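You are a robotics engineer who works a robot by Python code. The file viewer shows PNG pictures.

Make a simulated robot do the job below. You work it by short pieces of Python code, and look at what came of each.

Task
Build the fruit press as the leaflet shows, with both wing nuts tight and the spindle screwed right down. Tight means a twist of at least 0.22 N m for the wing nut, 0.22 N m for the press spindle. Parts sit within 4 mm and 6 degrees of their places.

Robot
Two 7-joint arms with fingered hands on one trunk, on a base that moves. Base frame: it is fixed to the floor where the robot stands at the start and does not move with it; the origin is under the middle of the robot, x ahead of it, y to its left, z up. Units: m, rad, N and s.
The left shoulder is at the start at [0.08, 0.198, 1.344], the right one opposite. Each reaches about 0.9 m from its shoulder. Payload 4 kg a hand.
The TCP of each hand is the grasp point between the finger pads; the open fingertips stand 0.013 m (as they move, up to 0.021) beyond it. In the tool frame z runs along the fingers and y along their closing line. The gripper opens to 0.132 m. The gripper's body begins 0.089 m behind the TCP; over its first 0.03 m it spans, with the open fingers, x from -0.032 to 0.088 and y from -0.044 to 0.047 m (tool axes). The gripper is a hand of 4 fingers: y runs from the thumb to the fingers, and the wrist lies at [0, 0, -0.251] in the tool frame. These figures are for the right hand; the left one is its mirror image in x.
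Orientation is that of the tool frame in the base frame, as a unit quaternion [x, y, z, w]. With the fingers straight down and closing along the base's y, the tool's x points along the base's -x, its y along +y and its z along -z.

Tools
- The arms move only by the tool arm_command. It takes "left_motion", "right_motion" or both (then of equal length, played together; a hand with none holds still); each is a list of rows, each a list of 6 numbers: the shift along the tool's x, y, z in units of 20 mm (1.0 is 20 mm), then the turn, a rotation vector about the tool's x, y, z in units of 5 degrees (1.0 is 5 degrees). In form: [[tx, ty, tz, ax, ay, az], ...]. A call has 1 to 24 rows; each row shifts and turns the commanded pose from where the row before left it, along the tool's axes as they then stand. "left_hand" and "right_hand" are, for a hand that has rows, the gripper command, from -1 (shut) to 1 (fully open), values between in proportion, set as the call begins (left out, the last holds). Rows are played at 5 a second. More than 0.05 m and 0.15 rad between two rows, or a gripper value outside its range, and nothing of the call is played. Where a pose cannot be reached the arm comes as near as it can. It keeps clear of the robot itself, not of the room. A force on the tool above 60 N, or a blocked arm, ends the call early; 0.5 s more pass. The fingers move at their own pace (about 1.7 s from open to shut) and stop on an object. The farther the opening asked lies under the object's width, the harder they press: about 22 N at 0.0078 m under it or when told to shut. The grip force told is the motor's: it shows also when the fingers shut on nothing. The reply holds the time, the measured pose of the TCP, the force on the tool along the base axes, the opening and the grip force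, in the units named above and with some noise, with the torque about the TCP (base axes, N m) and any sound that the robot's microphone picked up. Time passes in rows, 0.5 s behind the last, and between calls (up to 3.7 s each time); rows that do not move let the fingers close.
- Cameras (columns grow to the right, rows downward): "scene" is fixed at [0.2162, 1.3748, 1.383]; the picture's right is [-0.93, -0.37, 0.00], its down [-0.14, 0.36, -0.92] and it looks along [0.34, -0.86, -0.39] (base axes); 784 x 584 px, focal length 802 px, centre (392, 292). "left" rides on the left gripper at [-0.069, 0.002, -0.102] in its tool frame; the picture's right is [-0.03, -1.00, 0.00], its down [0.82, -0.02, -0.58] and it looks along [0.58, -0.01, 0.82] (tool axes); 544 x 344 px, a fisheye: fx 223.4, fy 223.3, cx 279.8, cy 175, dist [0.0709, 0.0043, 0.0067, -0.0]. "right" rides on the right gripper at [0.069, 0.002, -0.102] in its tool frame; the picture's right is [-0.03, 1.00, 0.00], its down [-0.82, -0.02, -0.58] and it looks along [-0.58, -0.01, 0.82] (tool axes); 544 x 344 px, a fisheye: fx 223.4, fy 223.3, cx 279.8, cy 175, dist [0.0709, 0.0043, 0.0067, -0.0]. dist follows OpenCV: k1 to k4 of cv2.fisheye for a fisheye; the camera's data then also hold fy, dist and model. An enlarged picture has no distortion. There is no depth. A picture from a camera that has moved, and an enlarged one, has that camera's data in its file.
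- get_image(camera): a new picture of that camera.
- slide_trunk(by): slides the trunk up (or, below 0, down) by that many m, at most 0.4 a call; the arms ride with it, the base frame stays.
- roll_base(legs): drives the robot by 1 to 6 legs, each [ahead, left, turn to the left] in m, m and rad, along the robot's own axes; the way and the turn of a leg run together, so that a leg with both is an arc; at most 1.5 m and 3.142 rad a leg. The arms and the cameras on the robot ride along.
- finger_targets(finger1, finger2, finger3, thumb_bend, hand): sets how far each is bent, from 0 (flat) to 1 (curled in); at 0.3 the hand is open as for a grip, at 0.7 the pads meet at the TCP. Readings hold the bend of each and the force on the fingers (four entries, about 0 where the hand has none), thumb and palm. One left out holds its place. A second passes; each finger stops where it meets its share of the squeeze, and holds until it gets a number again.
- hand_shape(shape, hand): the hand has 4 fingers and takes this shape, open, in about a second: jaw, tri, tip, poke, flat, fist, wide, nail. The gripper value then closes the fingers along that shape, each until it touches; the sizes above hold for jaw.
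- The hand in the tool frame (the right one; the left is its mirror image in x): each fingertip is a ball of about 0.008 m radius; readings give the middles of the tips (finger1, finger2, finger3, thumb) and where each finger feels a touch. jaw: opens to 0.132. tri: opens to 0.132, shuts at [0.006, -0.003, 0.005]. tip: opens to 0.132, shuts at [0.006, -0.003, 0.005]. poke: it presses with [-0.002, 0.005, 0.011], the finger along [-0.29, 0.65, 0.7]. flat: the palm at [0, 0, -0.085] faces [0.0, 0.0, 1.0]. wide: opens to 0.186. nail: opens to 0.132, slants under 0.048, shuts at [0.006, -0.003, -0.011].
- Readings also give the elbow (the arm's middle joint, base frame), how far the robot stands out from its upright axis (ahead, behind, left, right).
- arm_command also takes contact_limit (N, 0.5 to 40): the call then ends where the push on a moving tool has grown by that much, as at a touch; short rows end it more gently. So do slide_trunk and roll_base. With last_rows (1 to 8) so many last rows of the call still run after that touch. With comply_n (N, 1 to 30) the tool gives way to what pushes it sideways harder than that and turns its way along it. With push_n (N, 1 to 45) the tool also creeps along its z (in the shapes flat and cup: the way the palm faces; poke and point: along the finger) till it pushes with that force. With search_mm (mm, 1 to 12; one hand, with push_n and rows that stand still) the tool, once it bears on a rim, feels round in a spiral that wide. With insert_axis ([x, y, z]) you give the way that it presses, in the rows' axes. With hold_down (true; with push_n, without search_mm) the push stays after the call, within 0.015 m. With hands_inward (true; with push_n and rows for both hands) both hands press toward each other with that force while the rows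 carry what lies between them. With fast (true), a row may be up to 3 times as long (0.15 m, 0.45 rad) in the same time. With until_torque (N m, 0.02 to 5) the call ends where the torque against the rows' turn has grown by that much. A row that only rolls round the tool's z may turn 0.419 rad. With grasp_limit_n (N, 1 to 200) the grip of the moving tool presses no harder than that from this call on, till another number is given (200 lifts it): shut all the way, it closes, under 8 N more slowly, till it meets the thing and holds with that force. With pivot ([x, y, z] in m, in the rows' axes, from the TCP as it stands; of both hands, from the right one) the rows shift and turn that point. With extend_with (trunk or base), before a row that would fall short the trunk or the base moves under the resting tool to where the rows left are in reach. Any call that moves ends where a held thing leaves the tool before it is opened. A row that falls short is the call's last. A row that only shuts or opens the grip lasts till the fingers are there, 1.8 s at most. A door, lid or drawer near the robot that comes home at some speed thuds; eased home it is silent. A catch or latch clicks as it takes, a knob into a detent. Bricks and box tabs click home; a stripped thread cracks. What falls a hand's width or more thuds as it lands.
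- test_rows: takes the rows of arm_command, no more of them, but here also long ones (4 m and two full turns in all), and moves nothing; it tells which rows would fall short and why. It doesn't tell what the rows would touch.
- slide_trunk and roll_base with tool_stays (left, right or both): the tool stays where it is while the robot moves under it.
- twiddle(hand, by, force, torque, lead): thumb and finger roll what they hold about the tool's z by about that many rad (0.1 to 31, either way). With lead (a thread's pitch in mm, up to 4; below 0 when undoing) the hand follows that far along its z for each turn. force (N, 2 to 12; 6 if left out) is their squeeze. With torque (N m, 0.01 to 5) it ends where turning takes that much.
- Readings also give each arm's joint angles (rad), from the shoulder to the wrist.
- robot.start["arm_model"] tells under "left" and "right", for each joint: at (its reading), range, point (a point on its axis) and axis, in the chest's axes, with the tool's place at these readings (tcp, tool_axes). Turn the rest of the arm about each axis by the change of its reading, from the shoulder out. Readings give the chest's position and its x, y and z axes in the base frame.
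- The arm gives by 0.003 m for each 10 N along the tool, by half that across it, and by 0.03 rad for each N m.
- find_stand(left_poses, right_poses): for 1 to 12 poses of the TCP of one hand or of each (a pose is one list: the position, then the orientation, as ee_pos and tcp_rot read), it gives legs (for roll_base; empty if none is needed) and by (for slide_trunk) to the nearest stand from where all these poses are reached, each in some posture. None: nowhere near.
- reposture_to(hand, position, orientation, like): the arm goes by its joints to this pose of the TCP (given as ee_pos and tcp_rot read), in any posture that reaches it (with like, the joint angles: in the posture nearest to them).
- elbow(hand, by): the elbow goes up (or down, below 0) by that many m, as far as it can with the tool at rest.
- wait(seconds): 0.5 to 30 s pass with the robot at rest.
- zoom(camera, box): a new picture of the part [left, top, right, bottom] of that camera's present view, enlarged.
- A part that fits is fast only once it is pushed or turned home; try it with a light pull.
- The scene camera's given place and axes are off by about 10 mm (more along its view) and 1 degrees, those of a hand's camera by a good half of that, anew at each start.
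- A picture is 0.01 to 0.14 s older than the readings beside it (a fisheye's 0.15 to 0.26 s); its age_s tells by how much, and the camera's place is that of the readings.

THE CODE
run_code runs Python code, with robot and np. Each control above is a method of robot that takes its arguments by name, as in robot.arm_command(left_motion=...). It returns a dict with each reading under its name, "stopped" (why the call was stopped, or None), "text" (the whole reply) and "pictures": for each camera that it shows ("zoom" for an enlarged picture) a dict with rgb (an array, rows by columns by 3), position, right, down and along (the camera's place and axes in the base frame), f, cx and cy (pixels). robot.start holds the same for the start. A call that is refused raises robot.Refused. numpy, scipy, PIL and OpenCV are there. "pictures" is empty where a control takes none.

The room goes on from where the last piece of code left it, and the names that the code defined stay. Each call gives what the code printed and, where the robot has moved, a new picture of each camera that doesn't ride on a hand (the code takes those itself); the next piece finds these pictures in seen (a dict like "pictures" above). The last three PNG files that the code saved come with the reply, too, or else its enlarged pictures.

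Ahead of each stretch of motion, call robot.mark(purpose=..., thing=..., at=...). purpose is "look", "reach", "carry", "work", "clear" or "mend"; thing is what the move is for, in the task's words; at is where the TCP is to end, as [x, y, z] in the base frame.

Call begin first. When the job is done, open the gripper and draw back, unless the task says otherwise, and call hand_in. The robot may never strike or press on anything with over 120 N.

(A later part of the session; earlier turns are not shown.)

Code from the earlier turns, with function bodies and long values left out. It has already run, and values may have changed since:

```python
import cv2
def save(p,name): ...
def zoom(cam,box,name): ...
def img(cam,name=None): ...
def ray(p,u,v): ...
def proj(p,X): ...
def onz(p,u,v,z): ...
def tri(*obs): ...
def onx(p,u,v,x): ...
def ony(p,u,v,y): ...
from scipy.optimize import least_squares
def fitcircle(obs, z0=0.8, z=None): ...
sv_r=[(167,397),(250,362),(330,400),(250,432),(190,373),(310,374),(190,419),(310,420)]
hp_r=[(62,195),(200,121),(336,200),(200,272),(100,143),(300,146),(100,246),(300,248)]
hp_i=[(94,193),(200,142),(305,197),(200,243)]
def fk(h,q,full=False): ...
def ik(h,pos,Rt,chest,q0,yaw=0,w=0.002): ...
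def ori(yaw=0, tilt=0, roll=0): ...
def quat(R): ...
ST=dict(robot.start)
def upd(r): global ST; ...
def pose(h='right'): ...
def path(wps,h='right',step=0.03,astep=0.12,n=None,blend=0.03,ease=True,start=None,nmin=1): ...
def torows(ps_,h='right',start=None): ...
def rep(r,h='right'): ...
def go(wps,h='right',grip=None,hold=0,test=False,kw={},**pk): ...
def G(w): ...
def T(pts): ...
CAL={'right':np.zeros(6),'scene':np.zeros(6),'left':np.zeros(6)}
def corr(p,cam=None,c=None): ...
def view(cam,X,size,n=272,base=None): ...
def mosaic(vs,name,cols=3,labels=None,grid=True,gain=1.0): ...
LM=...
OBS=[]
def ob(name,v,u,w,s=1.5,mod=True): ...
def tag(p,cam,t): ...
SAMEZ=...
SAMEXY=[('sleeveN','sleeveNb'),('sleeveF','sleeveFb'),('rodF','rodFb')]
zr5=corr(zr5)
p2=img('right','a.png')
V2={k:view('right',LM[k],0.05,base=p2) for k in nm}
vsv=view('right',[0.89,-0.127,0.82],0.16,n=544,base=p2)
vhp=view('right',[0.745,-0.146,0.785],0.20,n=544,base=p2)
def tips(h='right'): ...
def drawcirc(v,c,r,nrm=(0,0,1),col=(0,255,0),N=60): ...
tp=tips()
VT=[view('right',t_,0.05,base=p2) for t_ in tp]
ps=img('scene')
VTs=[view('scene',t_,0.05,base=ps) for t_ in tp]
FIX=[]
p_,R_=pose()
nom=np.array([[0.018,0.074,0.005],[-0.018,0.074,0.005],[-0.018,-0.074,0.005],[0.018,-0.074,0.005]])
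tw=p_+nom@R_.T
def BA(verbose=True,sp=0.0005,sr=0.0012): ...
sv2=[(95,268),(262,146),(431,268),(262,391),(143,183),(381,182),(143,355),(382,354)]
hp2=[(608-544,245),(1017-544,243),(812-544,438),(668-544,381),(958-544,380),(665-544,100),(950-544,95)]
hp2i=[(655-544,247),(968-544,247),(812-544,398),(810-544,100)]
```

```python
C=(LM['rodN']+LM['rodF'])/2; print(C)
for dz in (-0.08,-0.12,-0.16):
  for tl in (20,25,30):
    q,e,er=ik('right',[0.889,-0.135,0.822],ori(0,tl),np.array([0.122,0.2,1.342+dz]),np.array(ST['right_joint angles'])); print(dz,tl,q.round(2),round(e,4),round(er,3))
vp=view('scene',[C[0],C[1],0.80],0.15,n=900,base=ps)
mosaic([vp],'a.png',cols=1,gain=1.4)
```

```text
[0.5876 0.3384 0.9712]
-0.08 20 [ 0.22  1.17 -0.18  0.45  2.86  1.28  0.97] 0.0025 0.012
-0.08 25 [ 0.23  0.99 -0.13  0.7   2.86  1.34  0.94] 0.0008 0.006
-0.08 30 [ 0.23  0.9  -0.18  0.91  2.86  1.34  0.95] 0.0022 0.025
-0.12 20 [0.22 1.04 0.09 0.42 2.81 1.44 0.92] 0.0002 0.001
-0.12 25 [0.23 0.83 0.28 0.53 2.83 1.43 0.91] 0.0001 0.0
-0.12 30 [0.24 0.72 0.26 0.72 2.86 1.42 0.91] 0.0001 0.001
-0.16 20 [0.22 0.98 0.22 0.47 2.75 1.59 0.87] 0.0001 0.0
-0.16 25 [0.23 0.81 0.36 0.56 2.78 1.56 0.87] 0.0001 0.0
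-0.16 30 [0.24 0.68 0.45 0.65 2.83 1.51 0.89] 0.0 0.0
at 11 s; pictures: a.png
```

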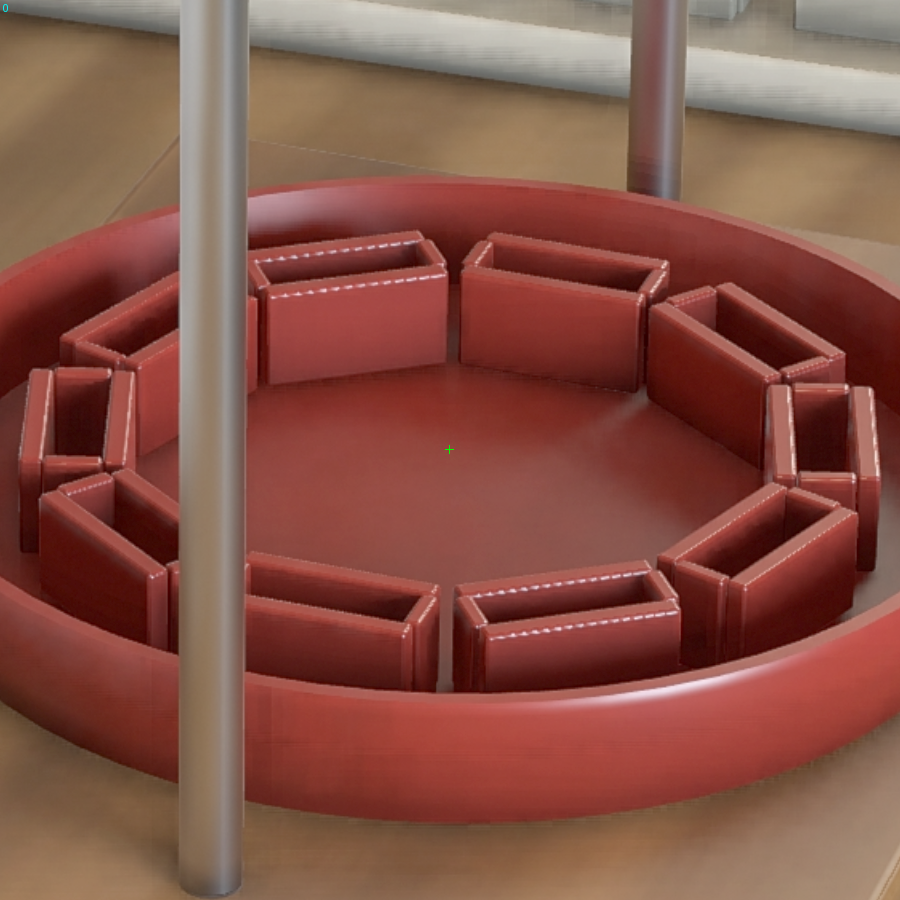

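```python
def sock(q,k,sr,st):
    a=np.radians(q[5]+90+36*k); er=np.array([np.cos(a),np.sin(a),0]); et=np.array([-np.sin(a),np.cos(a),0])
    return np.array([q[0],q[1],q[2]])+er*(q[3]+sr*q[6]/2)+et*st*q[4]/2
pts=[(497,243),(655,268),(640,292),(482,266),(266,262),(418,240),(432,264),(277,284),(793,393),(851,393),(857,473),(797,472),(55,378),(110,379),(103,457),(45,456),(470,598),(643,574),(660,600),(488,624),(421,597),(402,622)]
q0=np.array([C[0],C[1],0.80,0.062,0.028,1.6,0.009])
cands=[(k,a,b) for k in range(10) for a in(-1,1) for b in (-1,1)]
vp=corr(vp)
def assign(q,v,pts):
    uv=proj(v,np.array([sock(q,*c) for c in cands])); return [cands[np.argmin(np.linalg.norm(uv-p,axis=1))] for p in np.array(pts)]
q=q0.copy(); q[2]=onz(vp,452,431,0.8)[2]
for it in range(3):
    asg=assign(q,vp,pts)
    s=least_squares(lambda q:np.r_[(proj(vp,np.array([sock(q,*c) for c in asg]))-pts).ravel(),(q[:2]-C[:2])/0.0003],q,x_scale=[1e-3]*5+[1,1e-3]); q=s.x
print(q,np.abs(s.fun).max(),asg)
SQ=q
X=sock(q,5,-1,0); print('floor z', [ony(vp,350,373,X[1]+0.004)], 'inner wall',onz(vp,355,287,q[2]))
robot.mark(purpose='reach',thing='sieve',at=[0.889,-0.135,0.822])
r=upd(robot.slide_trunk(by=-0.13)); rep(r)
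p3=img('right','a.png')
```

```text
[0.5873 0.3383 0.8048 0.0621 0.0286 1.1983 0.0094] 5.999589851006192 [(5, 1, 1), (5, 1, -1), (5, -1, -1), (5, -1, 1), (6, 1, 1), (6, 1, -1), (6, -1, -1), (6, -1, 1), (3, -1, 1), (3, 1, 1), (3, 1, -1), (3, -1, -1), (8, 1, -1), (8, -1, -1), (8, -1, 1), (8, 1, 1), (1, -1, -1), (1, -1, 1), (1, 1, 1), (1, 1, -1), (0, -1, 1), (0, 1, 1)]
floor z [array([0.6254, 0.2849, 0.7814])] inner wall [0.6202 0.2968 0.8048]
t=13.4 stop=None pos=[ 0.7402 -0.117   0.8913] ypr=[ -0.24 -20.04   0.04] F=[0.1, -0.1, 0.3] T=[-0.01, -0.03, 0.03] w=0.1319 ff=0.1 q=[0.26 0.12 0.98 1.   2.45 2.2  0.57] chest=[0.1218, 0.1999, 1.2115]
at 13 s; pictures: scene, a.png
```

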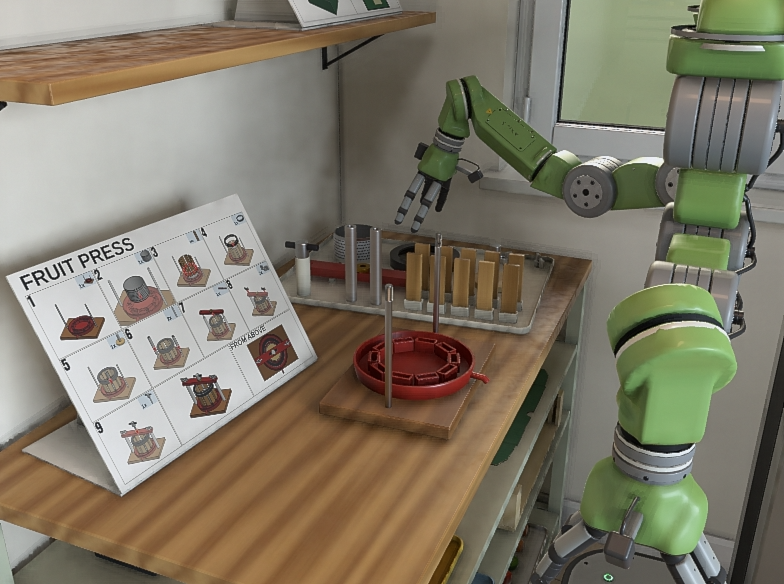

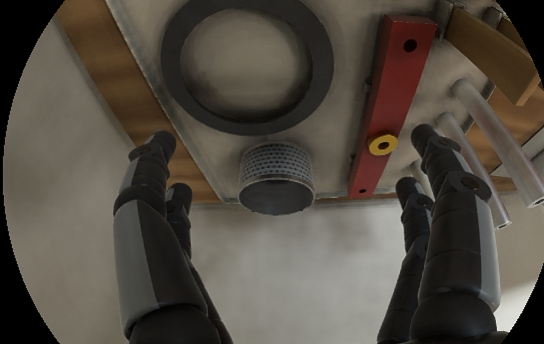

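```python
print(ST['left_force'],ST['left_ee_pos'])
nm=['sleeveN','sleeveF','bush','barF','barN']
V3={k:view('right',LM[k],0.05,base=p3) for k in nm}
mosaic([V3[k] for k in nm],'b.png',cols=3,labels=nm,gain=1.3)
vsv3=view('right',[0.893,-0.135,0.805],0.14,n=544,base=p3); vhp3=view('right',[0.74,-0.154,0.785],0.19,n=544,base=p3)
mosaic([drawcirc(drawcirc(vsv3,[0.893,-0.135,0.8236],0.049),[0.893,-0.135,0.7635],0.049),drawcirc(drawcirc(vhp3,[0.7396,-0.1537,0.7864],0.0753),[0.7396,-0.1537,0.7864],0.056)],'a.png',cols=2,gain=1.6)
```

```text
[0.3, -1.1, 0.0] [0.2157, 0.82, 0.8721]
at 13 s; pictures: b.png, a.png
```

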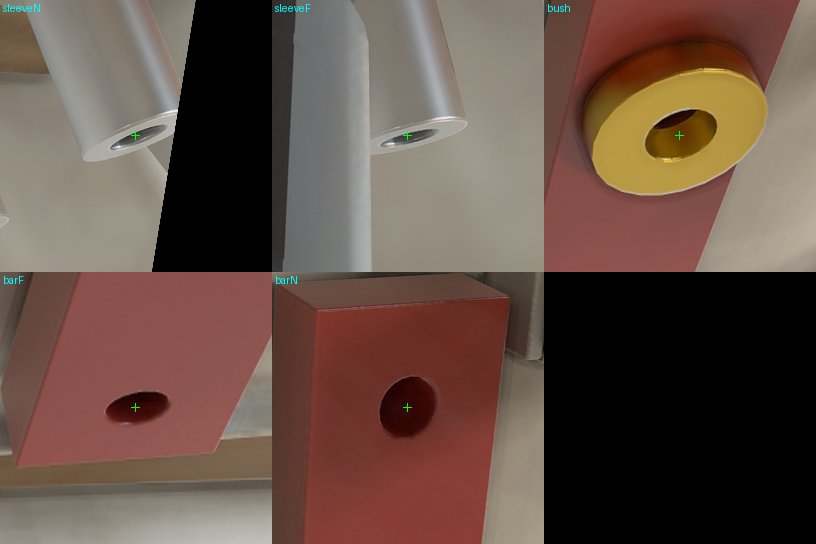

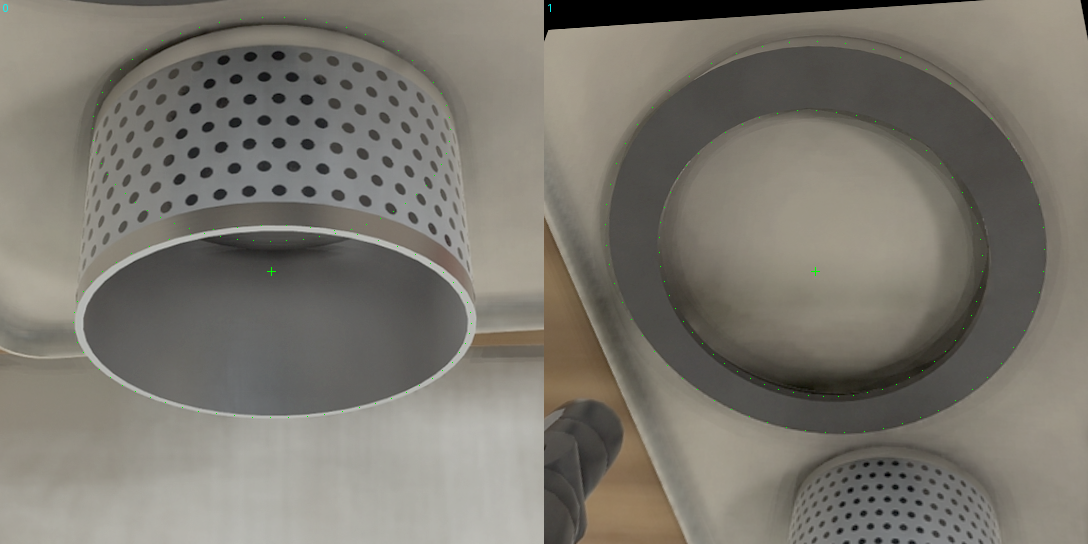

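```python
for k,uv in dict(sleeveN=(138,137),sleeveF=(409,137),bush=(681,135),barF=(137.5,407.5),barN=(408,407)).items(): ob(k,V3[k],*uv)
Rg=ori(0,22)
wp=[([0.868,-0.1345,0.868],Rg),([0.889,-0.1345,0.822],Rg)]
go(wp,test=True,step=0.025)
go(wp,step=0.025)
```

```text
9 every row is in reach
right fingertips at the last pose, as now bent (base frame): [[0.874, -0.059, 0.81], [0.908, -0.059, 0.824], [0.909, -0.207, 0.824], [0.875, -0.207, 0.81]]
t=15.7 stop=None pos=[ 0.888  -0.1317  0.8207] ypr=[ -0.02 -21.79   0.12] F=[-0.1, -0.3, -0.2] T=[-0.03, 0.0, 0.0] w=0.1319 ff=0.0 q=[0.23 0.9  0.24 0.5  2.8  1.5  0.9 ] chest=[0.1239, 0.2007, 1.2137]
   >> right joints allow a turn about the tool's z of: [2.094, -3.84]
at 16 s; pictures: scene
```

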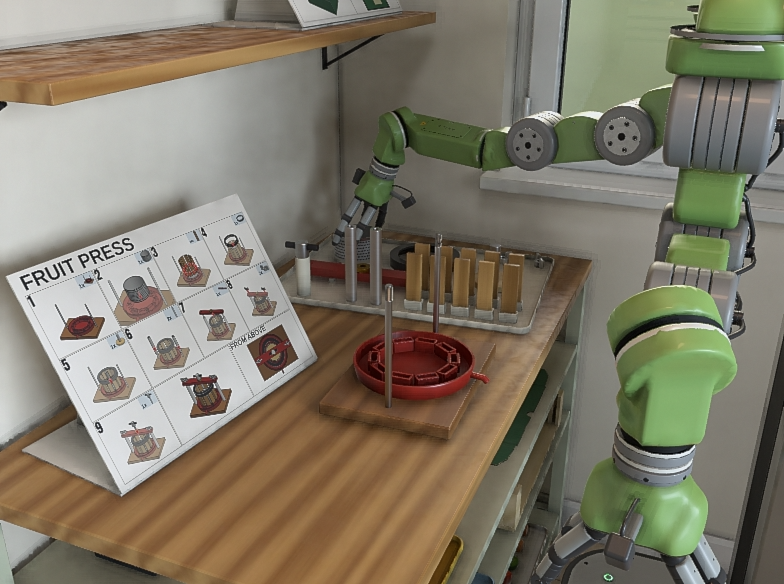

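```python
r=go([([0.889,-0.1345,0.8215],None)],grip=-1,hold=4,kw=dict(grasp_limit_n=12))
print(r['right_fingertips'],r['right_finger forces'],tips())
print([k for k in r if k not in robot.start])
p4=img('right','a.png')
```

```text
t=17.1 stop=None pos=[ 0.8904 -0.135   0.8214] ypr=[ -0.02 -21.79   0.12] F=[-0.6, -0.3, -0.5] T=[-0.01, -0.01, 0.0] w=0.104 ff=0.0 q=[0.24 0.92 0.22 0.48 2.8  1.49 0.9 ] chest=[0.1238, 0.2007, 1.2137]
   >> right joints allow a turn about the tool's z of: [2.094, -3.84]
[[0.0176, 0.0563, 0.0055], [-0.0179, 0.0571, 0.0062], [-0.0174, -0.0565, 0.0061], [0.0189, -0.0597, 0.0062]] [0.1, 0.0, 0.0, 0.0, 0.0, 0.0] [[ 0.8761 -0.0787  0.8099]
 [ 0.9093 -0.0779  0.8224]
 [ 0.9088 -0.1915  0.8221]
 [ 0.8752 -0.1947  0.8085]]
['left_mean force', 'right_mean force', "right joints allow a turn about the tool's z of"]
at 17 s; pictures: scene, a.png
```

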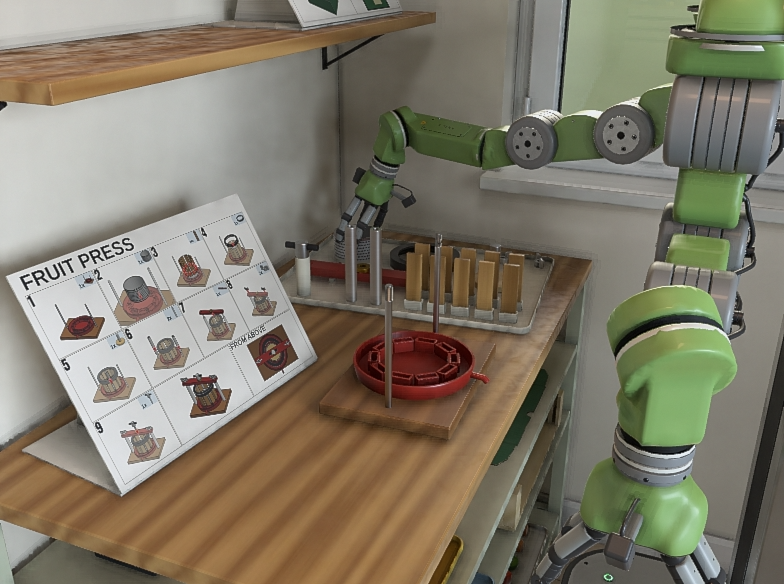

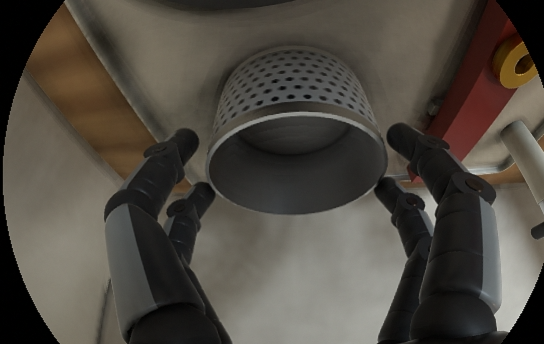

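```python
r=robot.get_image(camera='right'); print(r['text']); save(r['pictures']['right'],'a.png'); print(r.keys())
```

```text
taken
dict_keys(['stopped', 'text', 'taken', 'pictures'])
at 18 s; pictures: a.png
```

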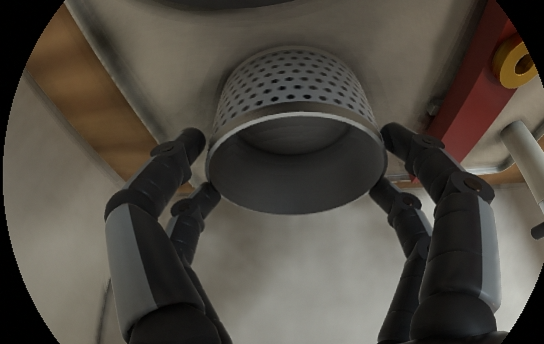

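```python
r=upd(robot.wait(seconds=0.5)); print(r['text']); print(tips())
```

```text
t: 18.1
left_ee_pos: [0.2167, 0.8204, 0.8712]
left_tcp_rot: [-0.645, 0.764, 0.001, 0.0]
left_force: [-0.4, -0.2, -0.7]
left_mean force: [0.32, -0.22, 0.43]
left_wrist_torque: [-0.02, 0.03, -0.01]
left_width: 0.1317
left_finger_force: 0.1
left_shape: jaw
left_bend: [0.3, 0.3, 0.3, 0.3]
left_finger forces: [0.0, 0.1, 0.1, 0.0, 0.1, 0.0]
left_fingertips: [[-0.0181, 0.0739, 0.0054], [0.018, 0.0746, 0.0051], [0.0175, -0.0745, 0.0051], [-0.018, -0.0737, 0.005]]
left_joint angles: [1.532, -0.25, 1.503, 0.735, 1.098, -2.637, 2.531]
left_elbow: [0.2034, 0.5257, 1.031]
right_ee_pos: [0.8904, -0.1349, 0.8211]
right_tcp_rot: [0.0, 0.982, 0.001, 0.189]
right_force: [0.5, 0.8, -0.6]
right_mean force: [-0.07, -0.3, 0.25]
right_wrist_torque: [-0.02, 0.01, -0.01]
right_width: 0.0897
right_finger_force: 12.2
right_shape: jaw
right_bend: [0.44, 0.43, 0.43, 0.43]
right_finger forces: [4.9, 4.9, 5.3, 0.1, 4.3, 0.0]
right_fingertips: [[0.0178, 0.0525, 0.0048], [-0.0185, 0.0529, 0.0051], [-0.0182, -0.052, 0.0048], [0.0177, -0.0524, 0.0048]]
right_touch: [[0.0168, 0.0455, 0.006], [-0.0171, 0.0471, 0.0049], [-0.0169, -0.0472, 0.0042], [0.0174, -0.0464, 0.0054]]
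right_joint angles: [0.236, 0.918, 0.225, 0.485, 2.801, 1.492, 0.895]
right_elbow: [0.4929, -0.0649, 1.0772]
trunk travel left (down, up): [-0.62, 0.22]
robot x, y, heading: [0.12, 0.1996, 0.009]
stands out: [0.798, 0.275, 0.716, 0.413]
chest position: [0.1239, 0.2006, 1.2137]
chest axes: [[1.0, 0.006, -0.0022], [-0.006, 1.0, -0.0006], [0.0022, 0.0006, 1.0]]
[[ 0.8756 -0.0824  0.8101]
 [ 0.9095 -0.082   0.8233]
 [ 0.9091 -0.1869  0.8233]
 [ 0.8758 -0.1873  0.81  ]]
at 18 s; pictures: scene
```

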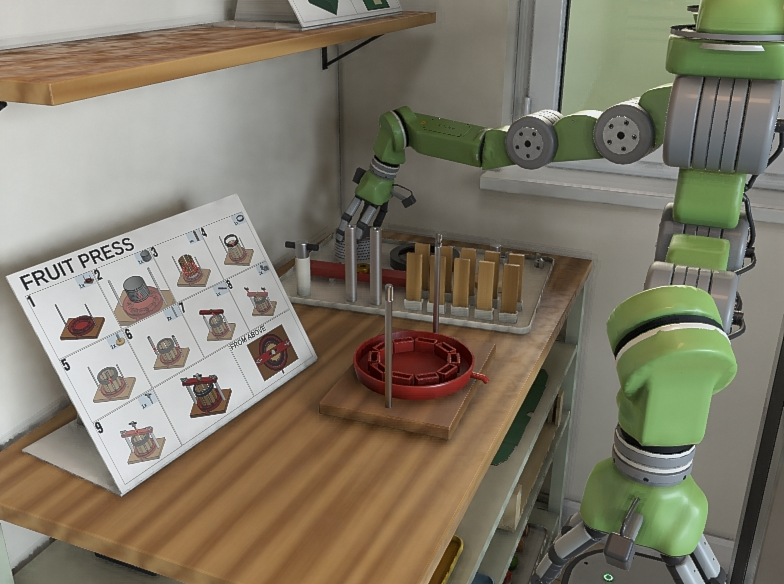

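```python
pg,Rg=pose(); sv_off=np.array([0.893,-0.1347,0.7635])-pg
robot.mark(purpose='carry',thing='sieve',at=[0.585,0.338,0.843])
r=go([(pg+[-0.004,0,0.055],None),([0.74,-0.09,0.925],None)],step=0.022)
print(r['right_finger forces'])
v=view('right',pose()[0]+sv_off+[0,0,0.05],0.16,n=544); 
c_=pose()[0]+pose()[1]@Rg.T@sv_off
mosaic([drawcirc(drawcirc(v,c_+[0,0,0.06],0.049),c_,0.049)],'a.png',cols=1,gain=1.4)
```

```text
t=21.1 stop=None pos=[ 0.738  -0.0905  0.9253] ypr=[  0.  -21.9   0. ] F=[0.1, 0.4, -1.1] T=[0.01, 0.01, -0.02] w=0.0874 ff=11.8 q=[0.22 0.09 1.07 1.04 2.39 2.29 0.56] chest=[0.1232, 0.2003, 1.2132]
   >> right joints allow a turn about the tool's z of: [2.618, -3.665]
[9.8, 9.7, 10.1, 0.0, 9.3, 0.1]
at 21 s; pictures: scene, a.png
```

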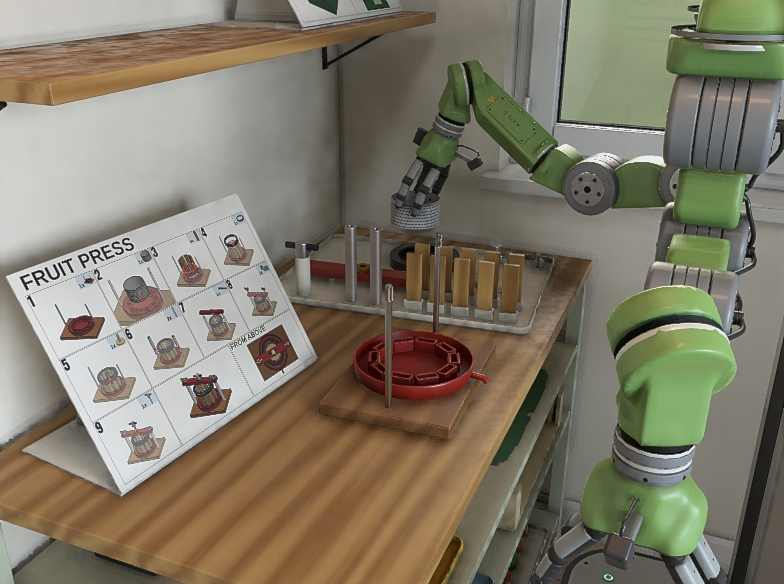

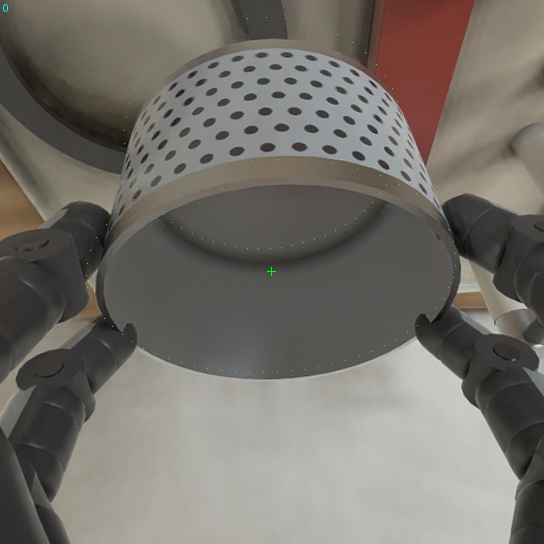

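```python
ps=img('scene')
vs_=view('scene',c_+[0,0,0.04],0.16,n=544,base=ps)
mosaic([drawcirc(drawcirc(vs_,c_+[0,0,0.06],0.049),c_,0.049),v],'a.png',cols=2,gain=1.4)
print(ST['right_fingertips'],ST.get('right_touch'))
```

```text
[[0.0186, 0.0514, 0.0048], [-0.0188, 0.0513, 0.0047], [-0.0182, -0.052, 0.0048], [0.0191, -0.0506, 0.0052]] [[0.0171, 0.0464, 0.0056], [-0.0158, 0.0469, 0.0055], [-0.0173, -0.0465, 0.0054], [0.0182, -0.0459, 0.0058]]
at 21 s; pictures: a.png
```

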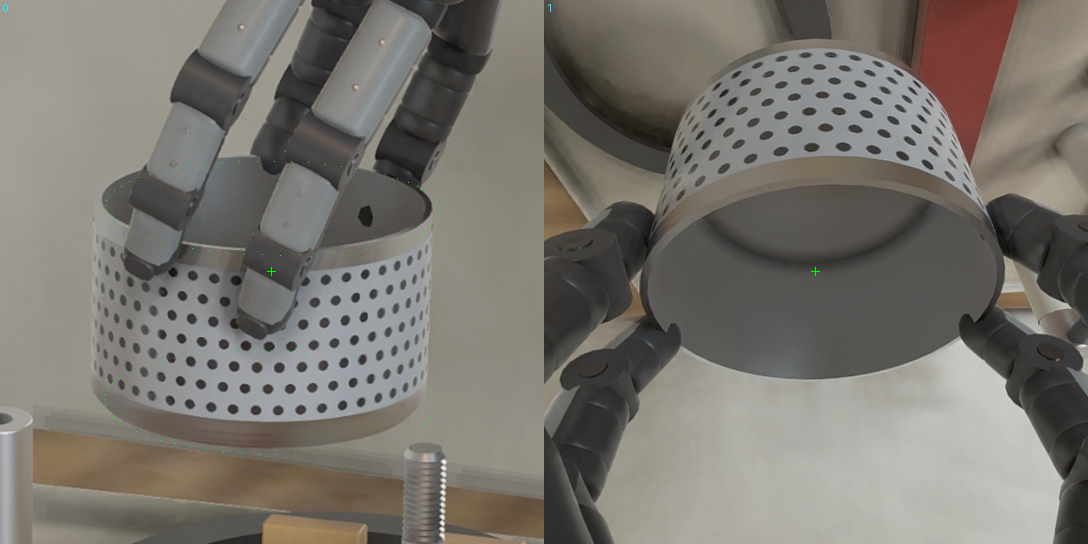

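```python
def circ3(c,nrm,r,N=720):
    nrm=np.array(nrm,float)/np.linalg.norm(nrm); a=np.cross(nrm,[0.3,0.9,0.1]); a/=np.linalg.norm(a); b=np.cross(nrm,a)
    th=np.linspace(0,2*np.pi,N); return np.array(c)+r*(np.outer(np.cos(th),a)+np.outer(np.sin(th),b))
def dcurve(v,P3,pts):
    uv=proj(v,P3); out=[]
    for p in np.array(pts,float):
        i=min(np.argmin(np.linalg.norm(uv-p,axis=1)),len(uv)-2); t=uv[i+1]-uv[i]; t/=np.linalg.norm(t)
        out.append((p-uv[i])@[t[1],-t[0]])
    return out
v=corr(v); vs_=corr(vs_)
def res(x):
    n=np.array([x[3],x[4],1.]); n/=np.linalg.norm(n); top=circ3(x[:3],n,0.049); bot=circ3(x[:3]-n*0.058,n,0.049)
    return np.r_[dcurve(v,top,[(96,280),(460,268),(271,380),(276,175),(170,362),(375,357)]),dcurve(v,bot,[(281,39),(210,55),(350,54)]),dcurve(vs_,top,[(92,205),(434,207),(235,156),(225,247),(340,244)]),dcurve(vs_,bot,[(260,446),(130,420),(390,425)])]
s=least_squares(res,np.r_[c_+[0,0,0.06],0,0],x_scale=[1e-3]*3+[0.02]*2); print(s.x,s.x[:3]-c_,s.fun.round(1))
pg,Rg=pose(); n=np.array([s.x[3],s.x[4],1.]); n/=np.linalg.norm(n)
sv_n=Rg.T@n; sv_b=Rg.T@(s.x[:3]-0.06*n-pg); print(sv_n,sv_b)
```

```text
[ 0.7439 -0.0886  0.9291 -0.0124 -0.0113] [0.0032 0.0018 0.0614] [-0.7 -0.2  0.4  0.1  2.   3.4  2.1  5.  -1.3 -2.4 -6.5 -1.2  0.2  2.  -3.1  1.8 -0.1]
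[-0.3614 -0.0113 -0.9323] [0.0148 0.0025 0.0546]
at 21 s; pictures: none, as the robot has not moved
```

```python
r=upd(robot.slide_trunk(by=0.13)); rep(r)
C=np.array([0.5874,0.3383,0.785])
Rg=ori(0,22)
tp_=C-Rg@sv_b; print(tp_)
wp=[([0.60,0.27,1.06],Rg),([tp_[0],tp_[1],1.03],Rg),(tp_+[0,0,0.045],Rg)]
for q_,_ in path(wp,step=0.03): print(q_,end=' ')
go(wp,test=True,step=0.03)
```

```text
t=23.2 stop=None pos=[ 0.7383 -0.0894  1.0549] ypr=[ -0.02 -21.79   0.12] F=[1.1, -0.1, -1.7] T=[0.0, 0.02, 0.02] w=0.0874 ff=11.5 q=[0.22 0.07 1.12 1.   2.39 2.28 0.56] chest=[0.1224, 0.2002, 1.3381]
[0.5807 0.3358 0.8412]
[ 0.733  -0.0757  1.0551] [ 0.7225 -0.0484  1.0555] [ 0.712  -0.021   1.0559] [0.7015 0.0063 1.0563] [0.6909 0.0337 1.0566] [0.6804 0.061  1.057 ] [0.6699 0.0884 1.0574] [0.6594 0.1157 1.0578] [0.6488 0.1431 1.0582] [0.6383 0.1704 1.0586] [0.6278 0.1978 1.059 ] [0.6173 0.2252 1.0594] [0.6068 0.2524 1.0593] [0.5976 0.2791 1.0545] [0.5897 0.305  1.044 ] [0.5834 0.3265 1.0293] [0.5807 0.3355 1.0061] [0.5807 0.3358 0.977 ] [0.5807 0.3358 0.9477] [0.5807 0.3358 0.9184] [0.5807 0.3358 0.8964] [0.5807 0.3358 0.8862] 22 every row is in reach
right fingertips at the last pose, as now bent (base frame): [[0.565, 0.385, 0.875], [0.599, 0.386, 0.888], [0.599, 0.282, 0.889], [0.565, 0.283, 0.874]]
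at 23 s; pictures: scene
```

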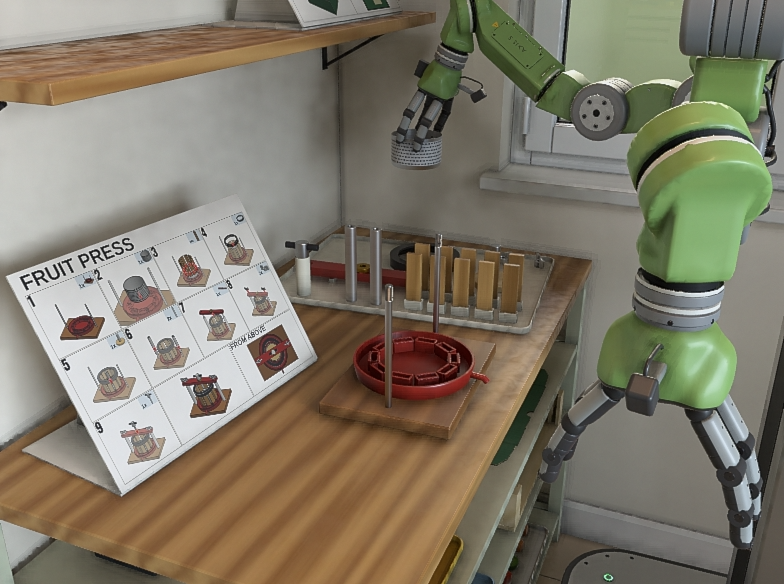

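```python
r=go(wp,step=0.03)
p5=img('right'); ps=img('scene')
pg,Rg=pose(); cb=pg+Rg@sv_b; print(cb)
def drawsock(v,q=None,ks=range(10),col=(0,255,255)):
    q=SQ if q is None else q
    v=dict(v); v['rgb']=v['rgb'].copy(); vv=corr(v)
    for k in ks:
        uv=proj(vv,np.array([sock(q,k,a,b) for a,b in((1,1),(1,-1),(-1,-1),(-1,1))]))
        for u,w in uv:
            if abs(u)<3000 and abs(w)<3000: cv2.circle(v['rgb'],(int(round(u)),int(round(w))),1,col,-1)
    return v
v5=view('right',[0.57,0.338,0.815],0.16,n=544,base=p5); vs5=view('scene',[0.587,0.338,0.83],0.16,n=544,base=ps)
mosaic([drawsock(drawcirc(drawcirc(x,cb,0.049),cb+[0,0,0.06],0.049)) for x in (v5,vs5)],'a.png',cols=2,gain=1.4)
save(p5,'b.png')
```

```text
t=28.6 stop=None pos=[0.5792 0.334  0.8876] ypr=[  0.41 -22.37  -0.32] F=[0.2, -0.4, -1.4] T=[0.0, 0.04, 0.0] w=0.0872 ff=12.2 q=[-0.86  0.02  0.63  1.24  2.2   1.98  1.72] chest=[0.1214, 0.2025, 1.3401]
   >> right joints allow a turn about the tool's z of: [1.222, -4.887]
[0.5863 0.3363 0.8315]
at 29 s; pictures: scene, a.png, b.png
```

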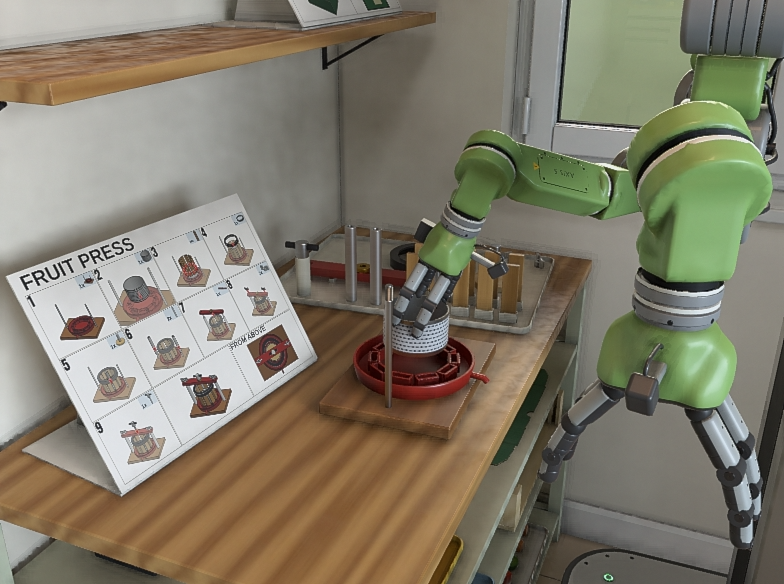

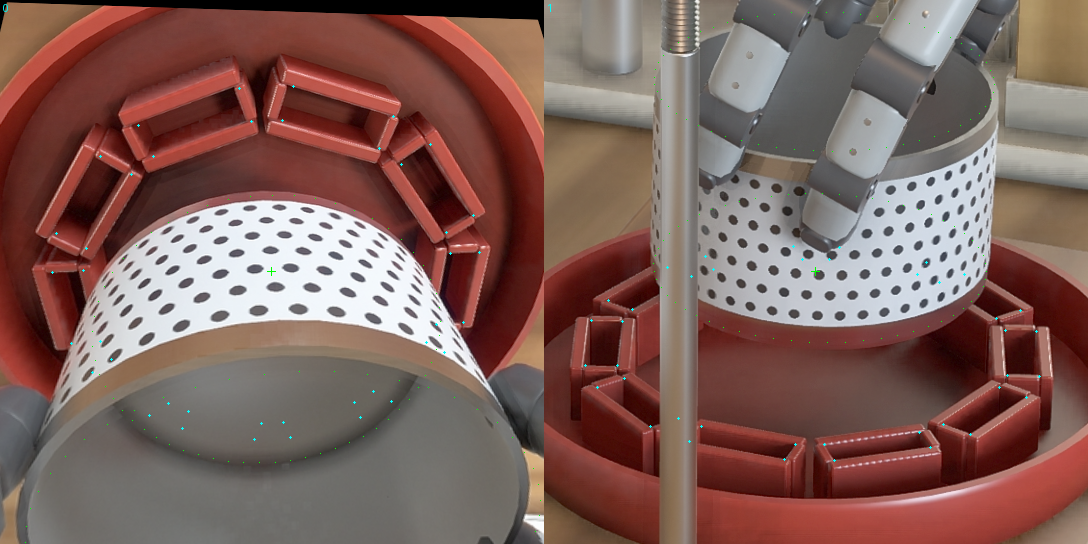

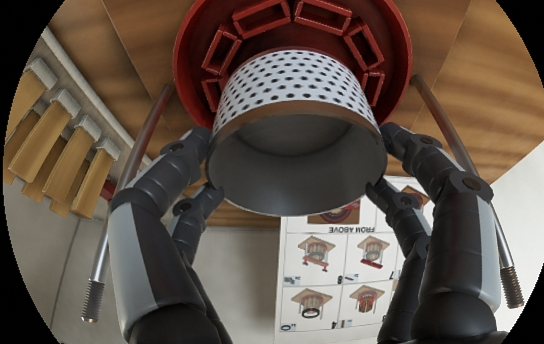

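```python
va=view('right',[0.545,0.305,0.805],0.075,n=544,base=p5); vb=view('right',[0.545,0.372,0.805],0.075,n=544,base=p5)
mosaic([drawsock(va),drawsock(vb)],'a.png',cols=2,gain=1.3)
nm=['rodN','rodF','rodFb']
V5={k:view('right',LM[k],0.04,base=p5) for k in nm}
mosaic([V5[k] for k in nm],'b.png',cols=3,labels=nm)
```

```text
at 29 s; pictures: a.png, b.png
```

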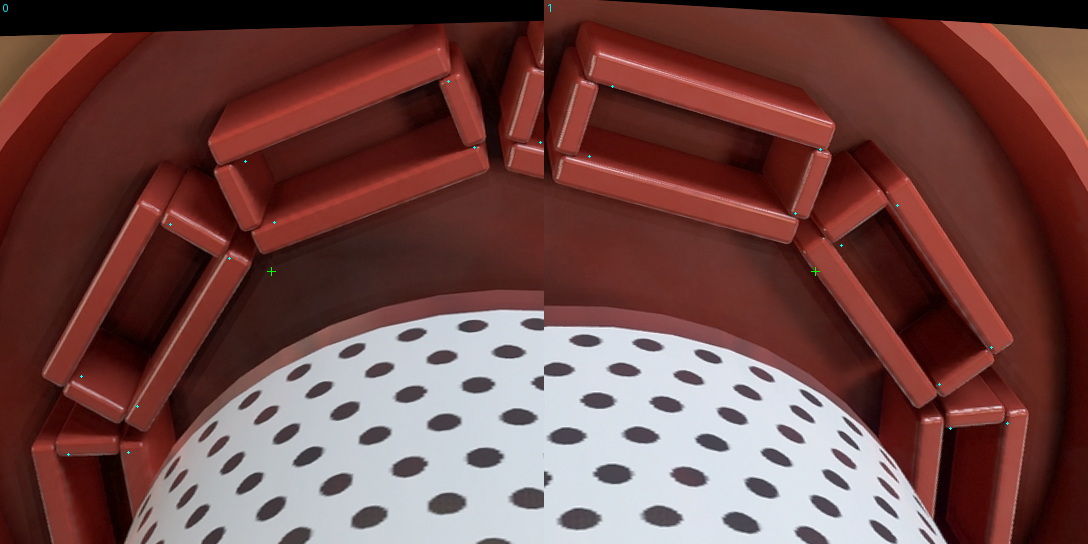

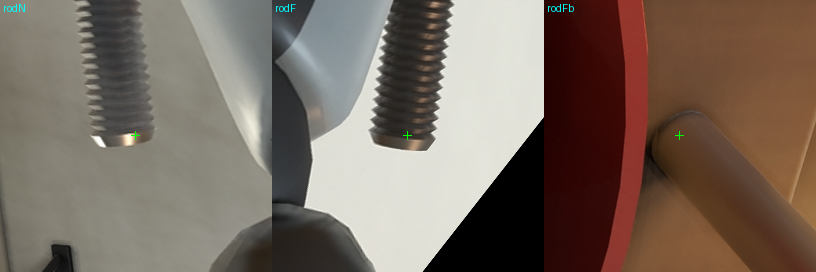

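```python
so=[(va,3,1,1,234,160),(va,3,1,-1,440,80),(va,3,-1,-1,466,145),(va,3,-1,1,262,224),(va,4,1,-1,162,220),(va,4,-1,-1,222,255),(va,4,-1,1,128,408),(va,4,1,1,70,380),
(vb,2,1,1,599,86),(vb,2,1,-1,813,148),(vb,2,-1,-1,788,212),(vb,2,-1,1,576,155),(vb,1,1,1,888,203),(vb,1,-1,1,834,241),(vb,1,-1,-1,934,384),(vb,1,1,-1,987,346)]
for v_,k,a,b,u,w in so:
    nme=f's{k}{a:+d}{b:+d}'; LM[nme]=sock(SQ,k,a,b); ob(nme,v_,u,w,s=3)
for (k,a,b),(u,w) in zip(asg,pts):
    if k in(1,3):
        ob(f's{k}{a:+d}{b:+d}',vp,u,w,s=3)
snames=[f's{k}{a:+d}{b:+d}' for _,k,a,b,_,_ in so]
SAMEZ+= [(snames[0],x) for x in snames[1:]]
ob('rodN',V5['rodN'],123,146,s=2); ob('rodF',V5['rodF'],402,149,s=2); ob('rodFb',V5['rodFb'],680,141,s=4)
BA()
def fitring(so,q0,fixz=None):
    def res(q):
        return np.r_[np.concatenate([proj(corr(v_),sock(q,k,a,b))[0]-[u%v_['rgb'].shape[0],w%v_['rgb'].shape[0]] for v_,k,a,b,u,w in so])/2,(q[3]-0.062)/0.0002, 0 if fixz is None else (q[2]-fixz)/0.0002]
    s=least_squares(res,q0,x_scale=[1e-3]*5+[1,1e-3]); return s.x,np.abs(s.fun).max()
print('hand',fitring(so,SQ)); print('both',fitring(so+[(vp,k,a,b,u,w) for (k,a,b),(u,w) in zip(asg,pts)],SQ))
```

```text
right [-0.0073 -0.0022  0.0037  0.0016 -0.0077  0.0083] [0.0004 0.0003 0.0005 0.0014 0.0014 0.0012]
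scene [ 0.0003 -0.0025 -0.0081 -0.0078  0.0005 -0.0063] [0.0023 0.0019 0.0024 0.0012 0.0015 0.0013]
A1 [0.5029 0.064  0.8741] [0.0005 0.0006 0.0005]
B1 [0.5069 0.0094 0.874 ] [0.0005 0.0006 0.0005]
barF [ 0.938  -0.0009  0.7899] [0.0008 0.0006 0.0006]
barN [ 0.7091 -0.017   0.7899] [0.0005 0.0005 0.0007]
brdFR [0.6891 0.202  0.7809] [0.0009 0.0008 0.0007]
brdNL [0.4848 0.4728 0.7813] [0.0009 0.0011 0.0007]
brdNR [0.4922 0.1959 0.7811] [0.0007 0.0008 0.0007]
bush [ 0.8238 -0.0088  0.7979] [0.0006 0.0006 0.0006]
nut1 [ 0.5091 -0.2346  0.7753] [0.0007 0.001  0.0008]
nut2 [ 0.5875 -0.2248  0.7754] [0.0008 0.001  0.0008]
rodF [0.5835 0.4518 0.972 ] [0.0007 0.0008 0.0006]
rodFb [0.5838 0.4518 0.7815] [0.0008 0.0008 0.0008]
rodN [0.5899 0.2223 0.972 ] [0.0006 0.0006 0.0005]
s1+1+1 [0.5348 0.3811 0.8057] [0.0007 0.0007 0.0008]
s1+1-1 [0.5575 0.3989 0.8057] [0.0008 0.0008 0.0008]
s1-1+1 [0.5402 0.374  0.8057] [0.0007 0.0007 0.0008]
s1-1-1 [0.5633 0.3914 0.8057] [0.0008 0.0007 0.0008]
s2+1+1 [0.5189 0.3422 0.8058] [0.0007 0.0007 0.0008]
s2+1-1 [0.5269 0.3699 0.8058] [0.0008 0.0007 0.0008]
s2-1+1 [0.5277 0.3395 0.8058] [0.0008 0.0007 0.0008]
s2-1-1 [0.5358 0.3672 0.8058] [0.0008 0.0007 0.0008]
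s3+1+1 [0.5284 0.3017 0.8058] [0.0007 0.0007 0.0007]
s3+1-1 [0.5189 0.3287 0.8058] [0.0007 0.0007 0.0008]
s3-1+1 [0.5376 0.3047 0.8057] [0.0007 0.0007 0.0008]
s3-1-1 [0.5279 0.3319 0.8058] [0.0007 0.0007 0.0008]
s4+1+1 [0.561  0.2742 0.8058] [0.0008 0.0008 0.0008]
s4+1-1 [0.5365 0.291  0.8058] [0.0008 0.0008 0.0008]
s4-1+1 [0.5659 0.2823 0.8058] [0.0009 0.0008 0.0008]
s4-1-1 [0.542  0.2988 0.8058] [0.0008 0.0007 0.0008]
sleeveF [0.8073 0.0852 0.9134] [0.0006 0.0006 0.0005]
sleeveFb [0.8073 0.0853 0.764 ] [0.0007 0.0007 0.0007]
sleeveN [0.7575 0.0816 0.9135] [0.0005 0.0006 0.0004]
sleeveNb [0.7574 0.0816 0.7641] [0.0006 0.0007 0.0007]
stem [ 0.5734 -0.095   0.8484] [0.0006 0.0006 0.0006]
pose errs {0: array([ 0.0004,  0.0002,  0.0001,  0.    , -0.0001,  0.0002]), 7.7: array([-0.0019, -0.0003, -0.0006, -0.    , -0.0003,  0.0011]), 11.3: array([ 0.0002,  0.0001,  0.0001, -0.    ,  0.0005,  0.0002]), 13.4: array([ 0.0001,  0.0001,  0.    , -0.0002, -0.0002,  0.0001]), 28.6: array([ 0.0003, -0.0004,  0.0004,  0.0004, -0.    , -0.0009])}
rms 0.4196380922853692 [('rodF', 'right', 0, array([-2.2,  1. ]))]
fix [-0.3  0.1  0.5 -1.  -0.4  0.2 -0.1  1.4 -0.6  0.3  0.5  0.6 -0.1 -0.5]
hand (array([0.5869, 0.3372, 0.8054, 0.062 , 0.0291, 1.4625, 0.0094]), np.float64(1.1272774231133553))
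both (array([0.5866, 0.3371, 0.8057, 0.0619, 0.0288, 1.3566, 0.0094]), np.float64(3.614979927764381))
at 29 s; pictures: none, as the robot has not moved
```

```python
SQ=np.array([0.5868,0.3371,0.8056,0.062,0.029,1.5,0.0094]); C=np.array([0.5868,0.3371,0.785])
Rg=ori(0,22); tp_=C-Rg@sv_b
r=go([(tp_+[0,0,0.025],Rg),(tp_+[0,0,-0.008],Rg)],step=0.005,blend=0.005,kw=dict(contact_limit=3))
pg,Rg=pose(); print(pg+Rg@sv_b, r['right_finger forces'])
```

```text
t=31.4 stop=stopped in row 11 (right hand): the force on the tool changed by as much as was asked; the commanded pose now lies on the row's line, as far along as the tool got pos=[0.581  0.3365 0.8457] ypr=[ -0.24 -21.9    0.05] F=[-0.8, -0.1, 0.0] T=[0.0, 0.04, -0.04] w=0.0871 ff=12.0 q=[-0.86  0.05  0.53  1.2   2.27  1.84  1.83] chest=[0.1214, 0.2025, 1.34]
   >> right joints allow a turn about the tool's z of: [1.222, -5.061] | stopped in row 11 (right hand): the force on the tool changed by as much as was asked; the commanded pose now lies on the row's line, as far along as the tool got
[0.5877 0.339  0.7895] [10.7, 10.2, 10.7, 0.0, 9.8, 0.0]
at 31 s; pictures: scene
```

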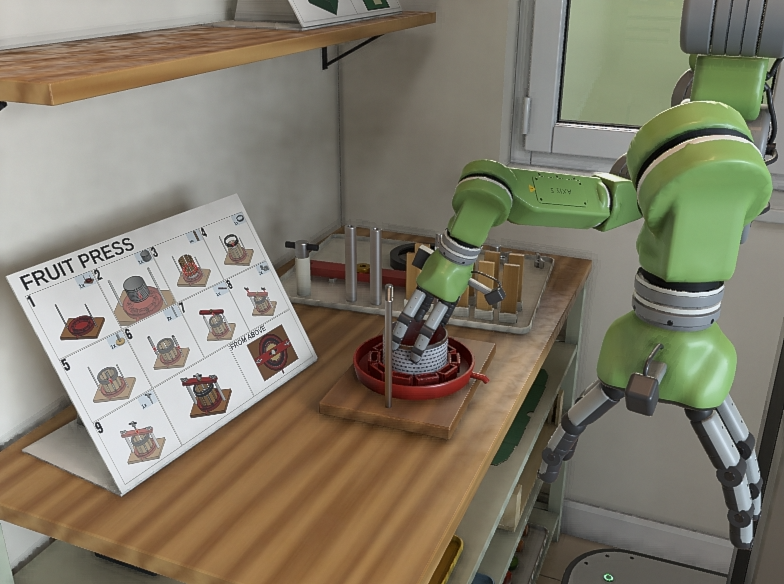

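```python
p6=img('right'); ps=img('scene'); cb=pg+Rg@sv_b
v6=view('right',[0.565,0.337,0.825],0.15,n=544,base=p6); vs6=view('scene',[0.587,0.338,0.82],0.15,n=544,base=ps)
mosaic([drawsock(drawcirc(drawcirc(x,[C[0],C[1],0.7885],0.049),[C[0],C[1],0.8485],0.049)) for x in (v6,vs6)],'a.png',cols=2,gain=1.4)
```

```text
at 31 s; pictures: a.png
```

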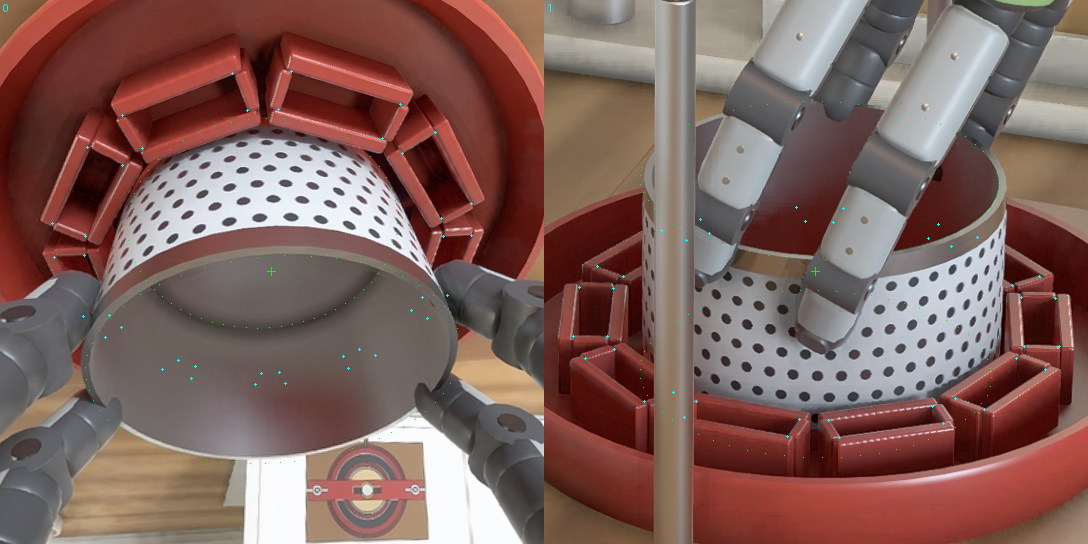

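```python
robot.mark(purpose='clear',thing='sieve',at=[0.58,0.336,0.92])
r=upd(robot.arm_command(right_motion=[[0]*6],right_hand=G(0.122))); rep(r)
ty=np.radians(4.05); ex=np.array([np.cos(ty),np.sin(ty),0])
STV={f'A{i+1}':LM['A1']+0.045*i*ex for i in range(5)}; STV.update({f'B{i+1}':LM['B1']+0.045*i*ex for i in range(5)})
pg,Rg=pose()
robot.mark(purpose='reach',thing='stave',at=(STV['A5']+[0,0,-0.006]).round(3).tolist())
wp=[(pg+[0,0,0.07],None),([0.60,0.33,1.02],ori(0,12)),([0.66,0.17,1.02],ori(4,3)),(STV['A5']+[0,0,0.075],ori(4,0))]
go(wp,test=True,step=0.032)
```

```text
t=33.0 stop=None pos=[0.5804 0.3356 0.8452] ypr=[ -0.24 -21.9    0.05] F=[0.4, -0.3, 0.2] T=[-0.04, 0.01, -0.04] w=0.1225 ff=0.0 q=[-0.86  0.05  0.53  1.2   2.27  1.84  1.83] chest=[0.1212, 0.2024, 1.3401]
   >> right joints allow a turn about the tool's z of: [1.222, -5.061]
17 every row is in reach
right fingertips at the last pose, as now bent (base frame): [[0.661, 0.144, 0.942], [0.697, 0.146, 0.942], [0.707, 0.008, 0.943], [0.67, 0.006, 0.942]]
at 33 s; pictures: scene
```

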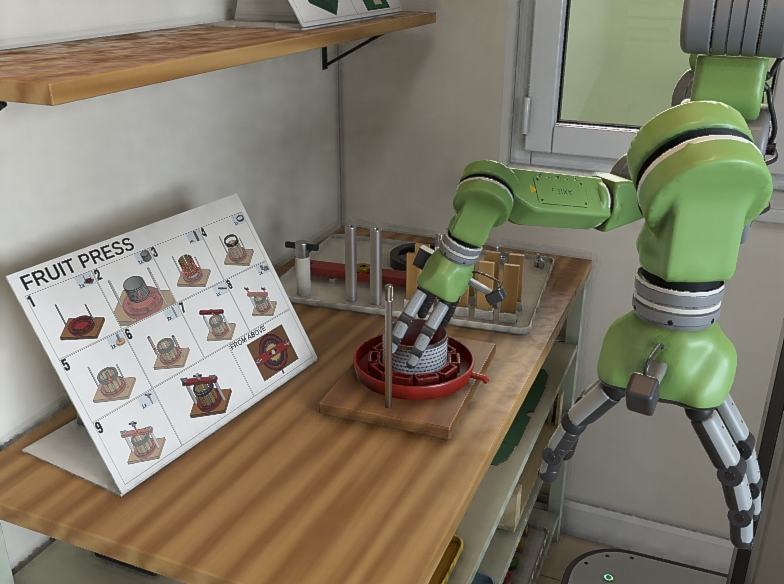

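```python
go(wp,step=0.032)
r=upd(robot.hand_shape(shape='tip',hand='right')); rep(r); print(r['right_fingertips'],r['right_bend'])
p7=img('right','a.png'); ps=img('scene')
vh=view('scene',pose()[0]+[0,0,0.04],0.25,n=544,base=ps); vr=view('right',STV['A5'],0.12,n=544,base=p7)
mosaic([vh,vr],'b.png',cols=2,gain=1.3)
```

```text
t=36.7 stop=None pos=[0.6839 0.0752 0.9468] ypr=[ 4.47 -0.12  0.22] F=[-1.4, -0.1, 0.3] T=[0.02, 0.01, -0.04] w=0.1226 ff=0.1 q=[-0.14  0.14  0.93  0.86  2.16  2.5   0.66] chest=[0.1216, 0.2011, 1.3405]
   >> right joints allow a turn about the tool's z of: [2.618, -3.84]
t=37.6 stop=None pos=[0.6839 0.0754 0.947 ] ypr=[ 4.47 -0.12  0.11] F=[0.0, 0.3, 0.5] T=[0.02, -0.01, -0.01] w=0.1319 ff=0.0 q=[-0.14  0.14  0.93  0.86  2.16  2.5   0.66] chest=[0.1217, 0.2013, 1.3405]
[[0.0183, 0.0736, 0.0055], [-0.0169, 0.0744, 0.0055], [-0.0179, -0.0747, 0.0039], [0.0192, -0.0745, 0.006]] [0.3, 0.3, 0.3, 0.3]
at 38 s; pictures: scene, a.png, b.png
```

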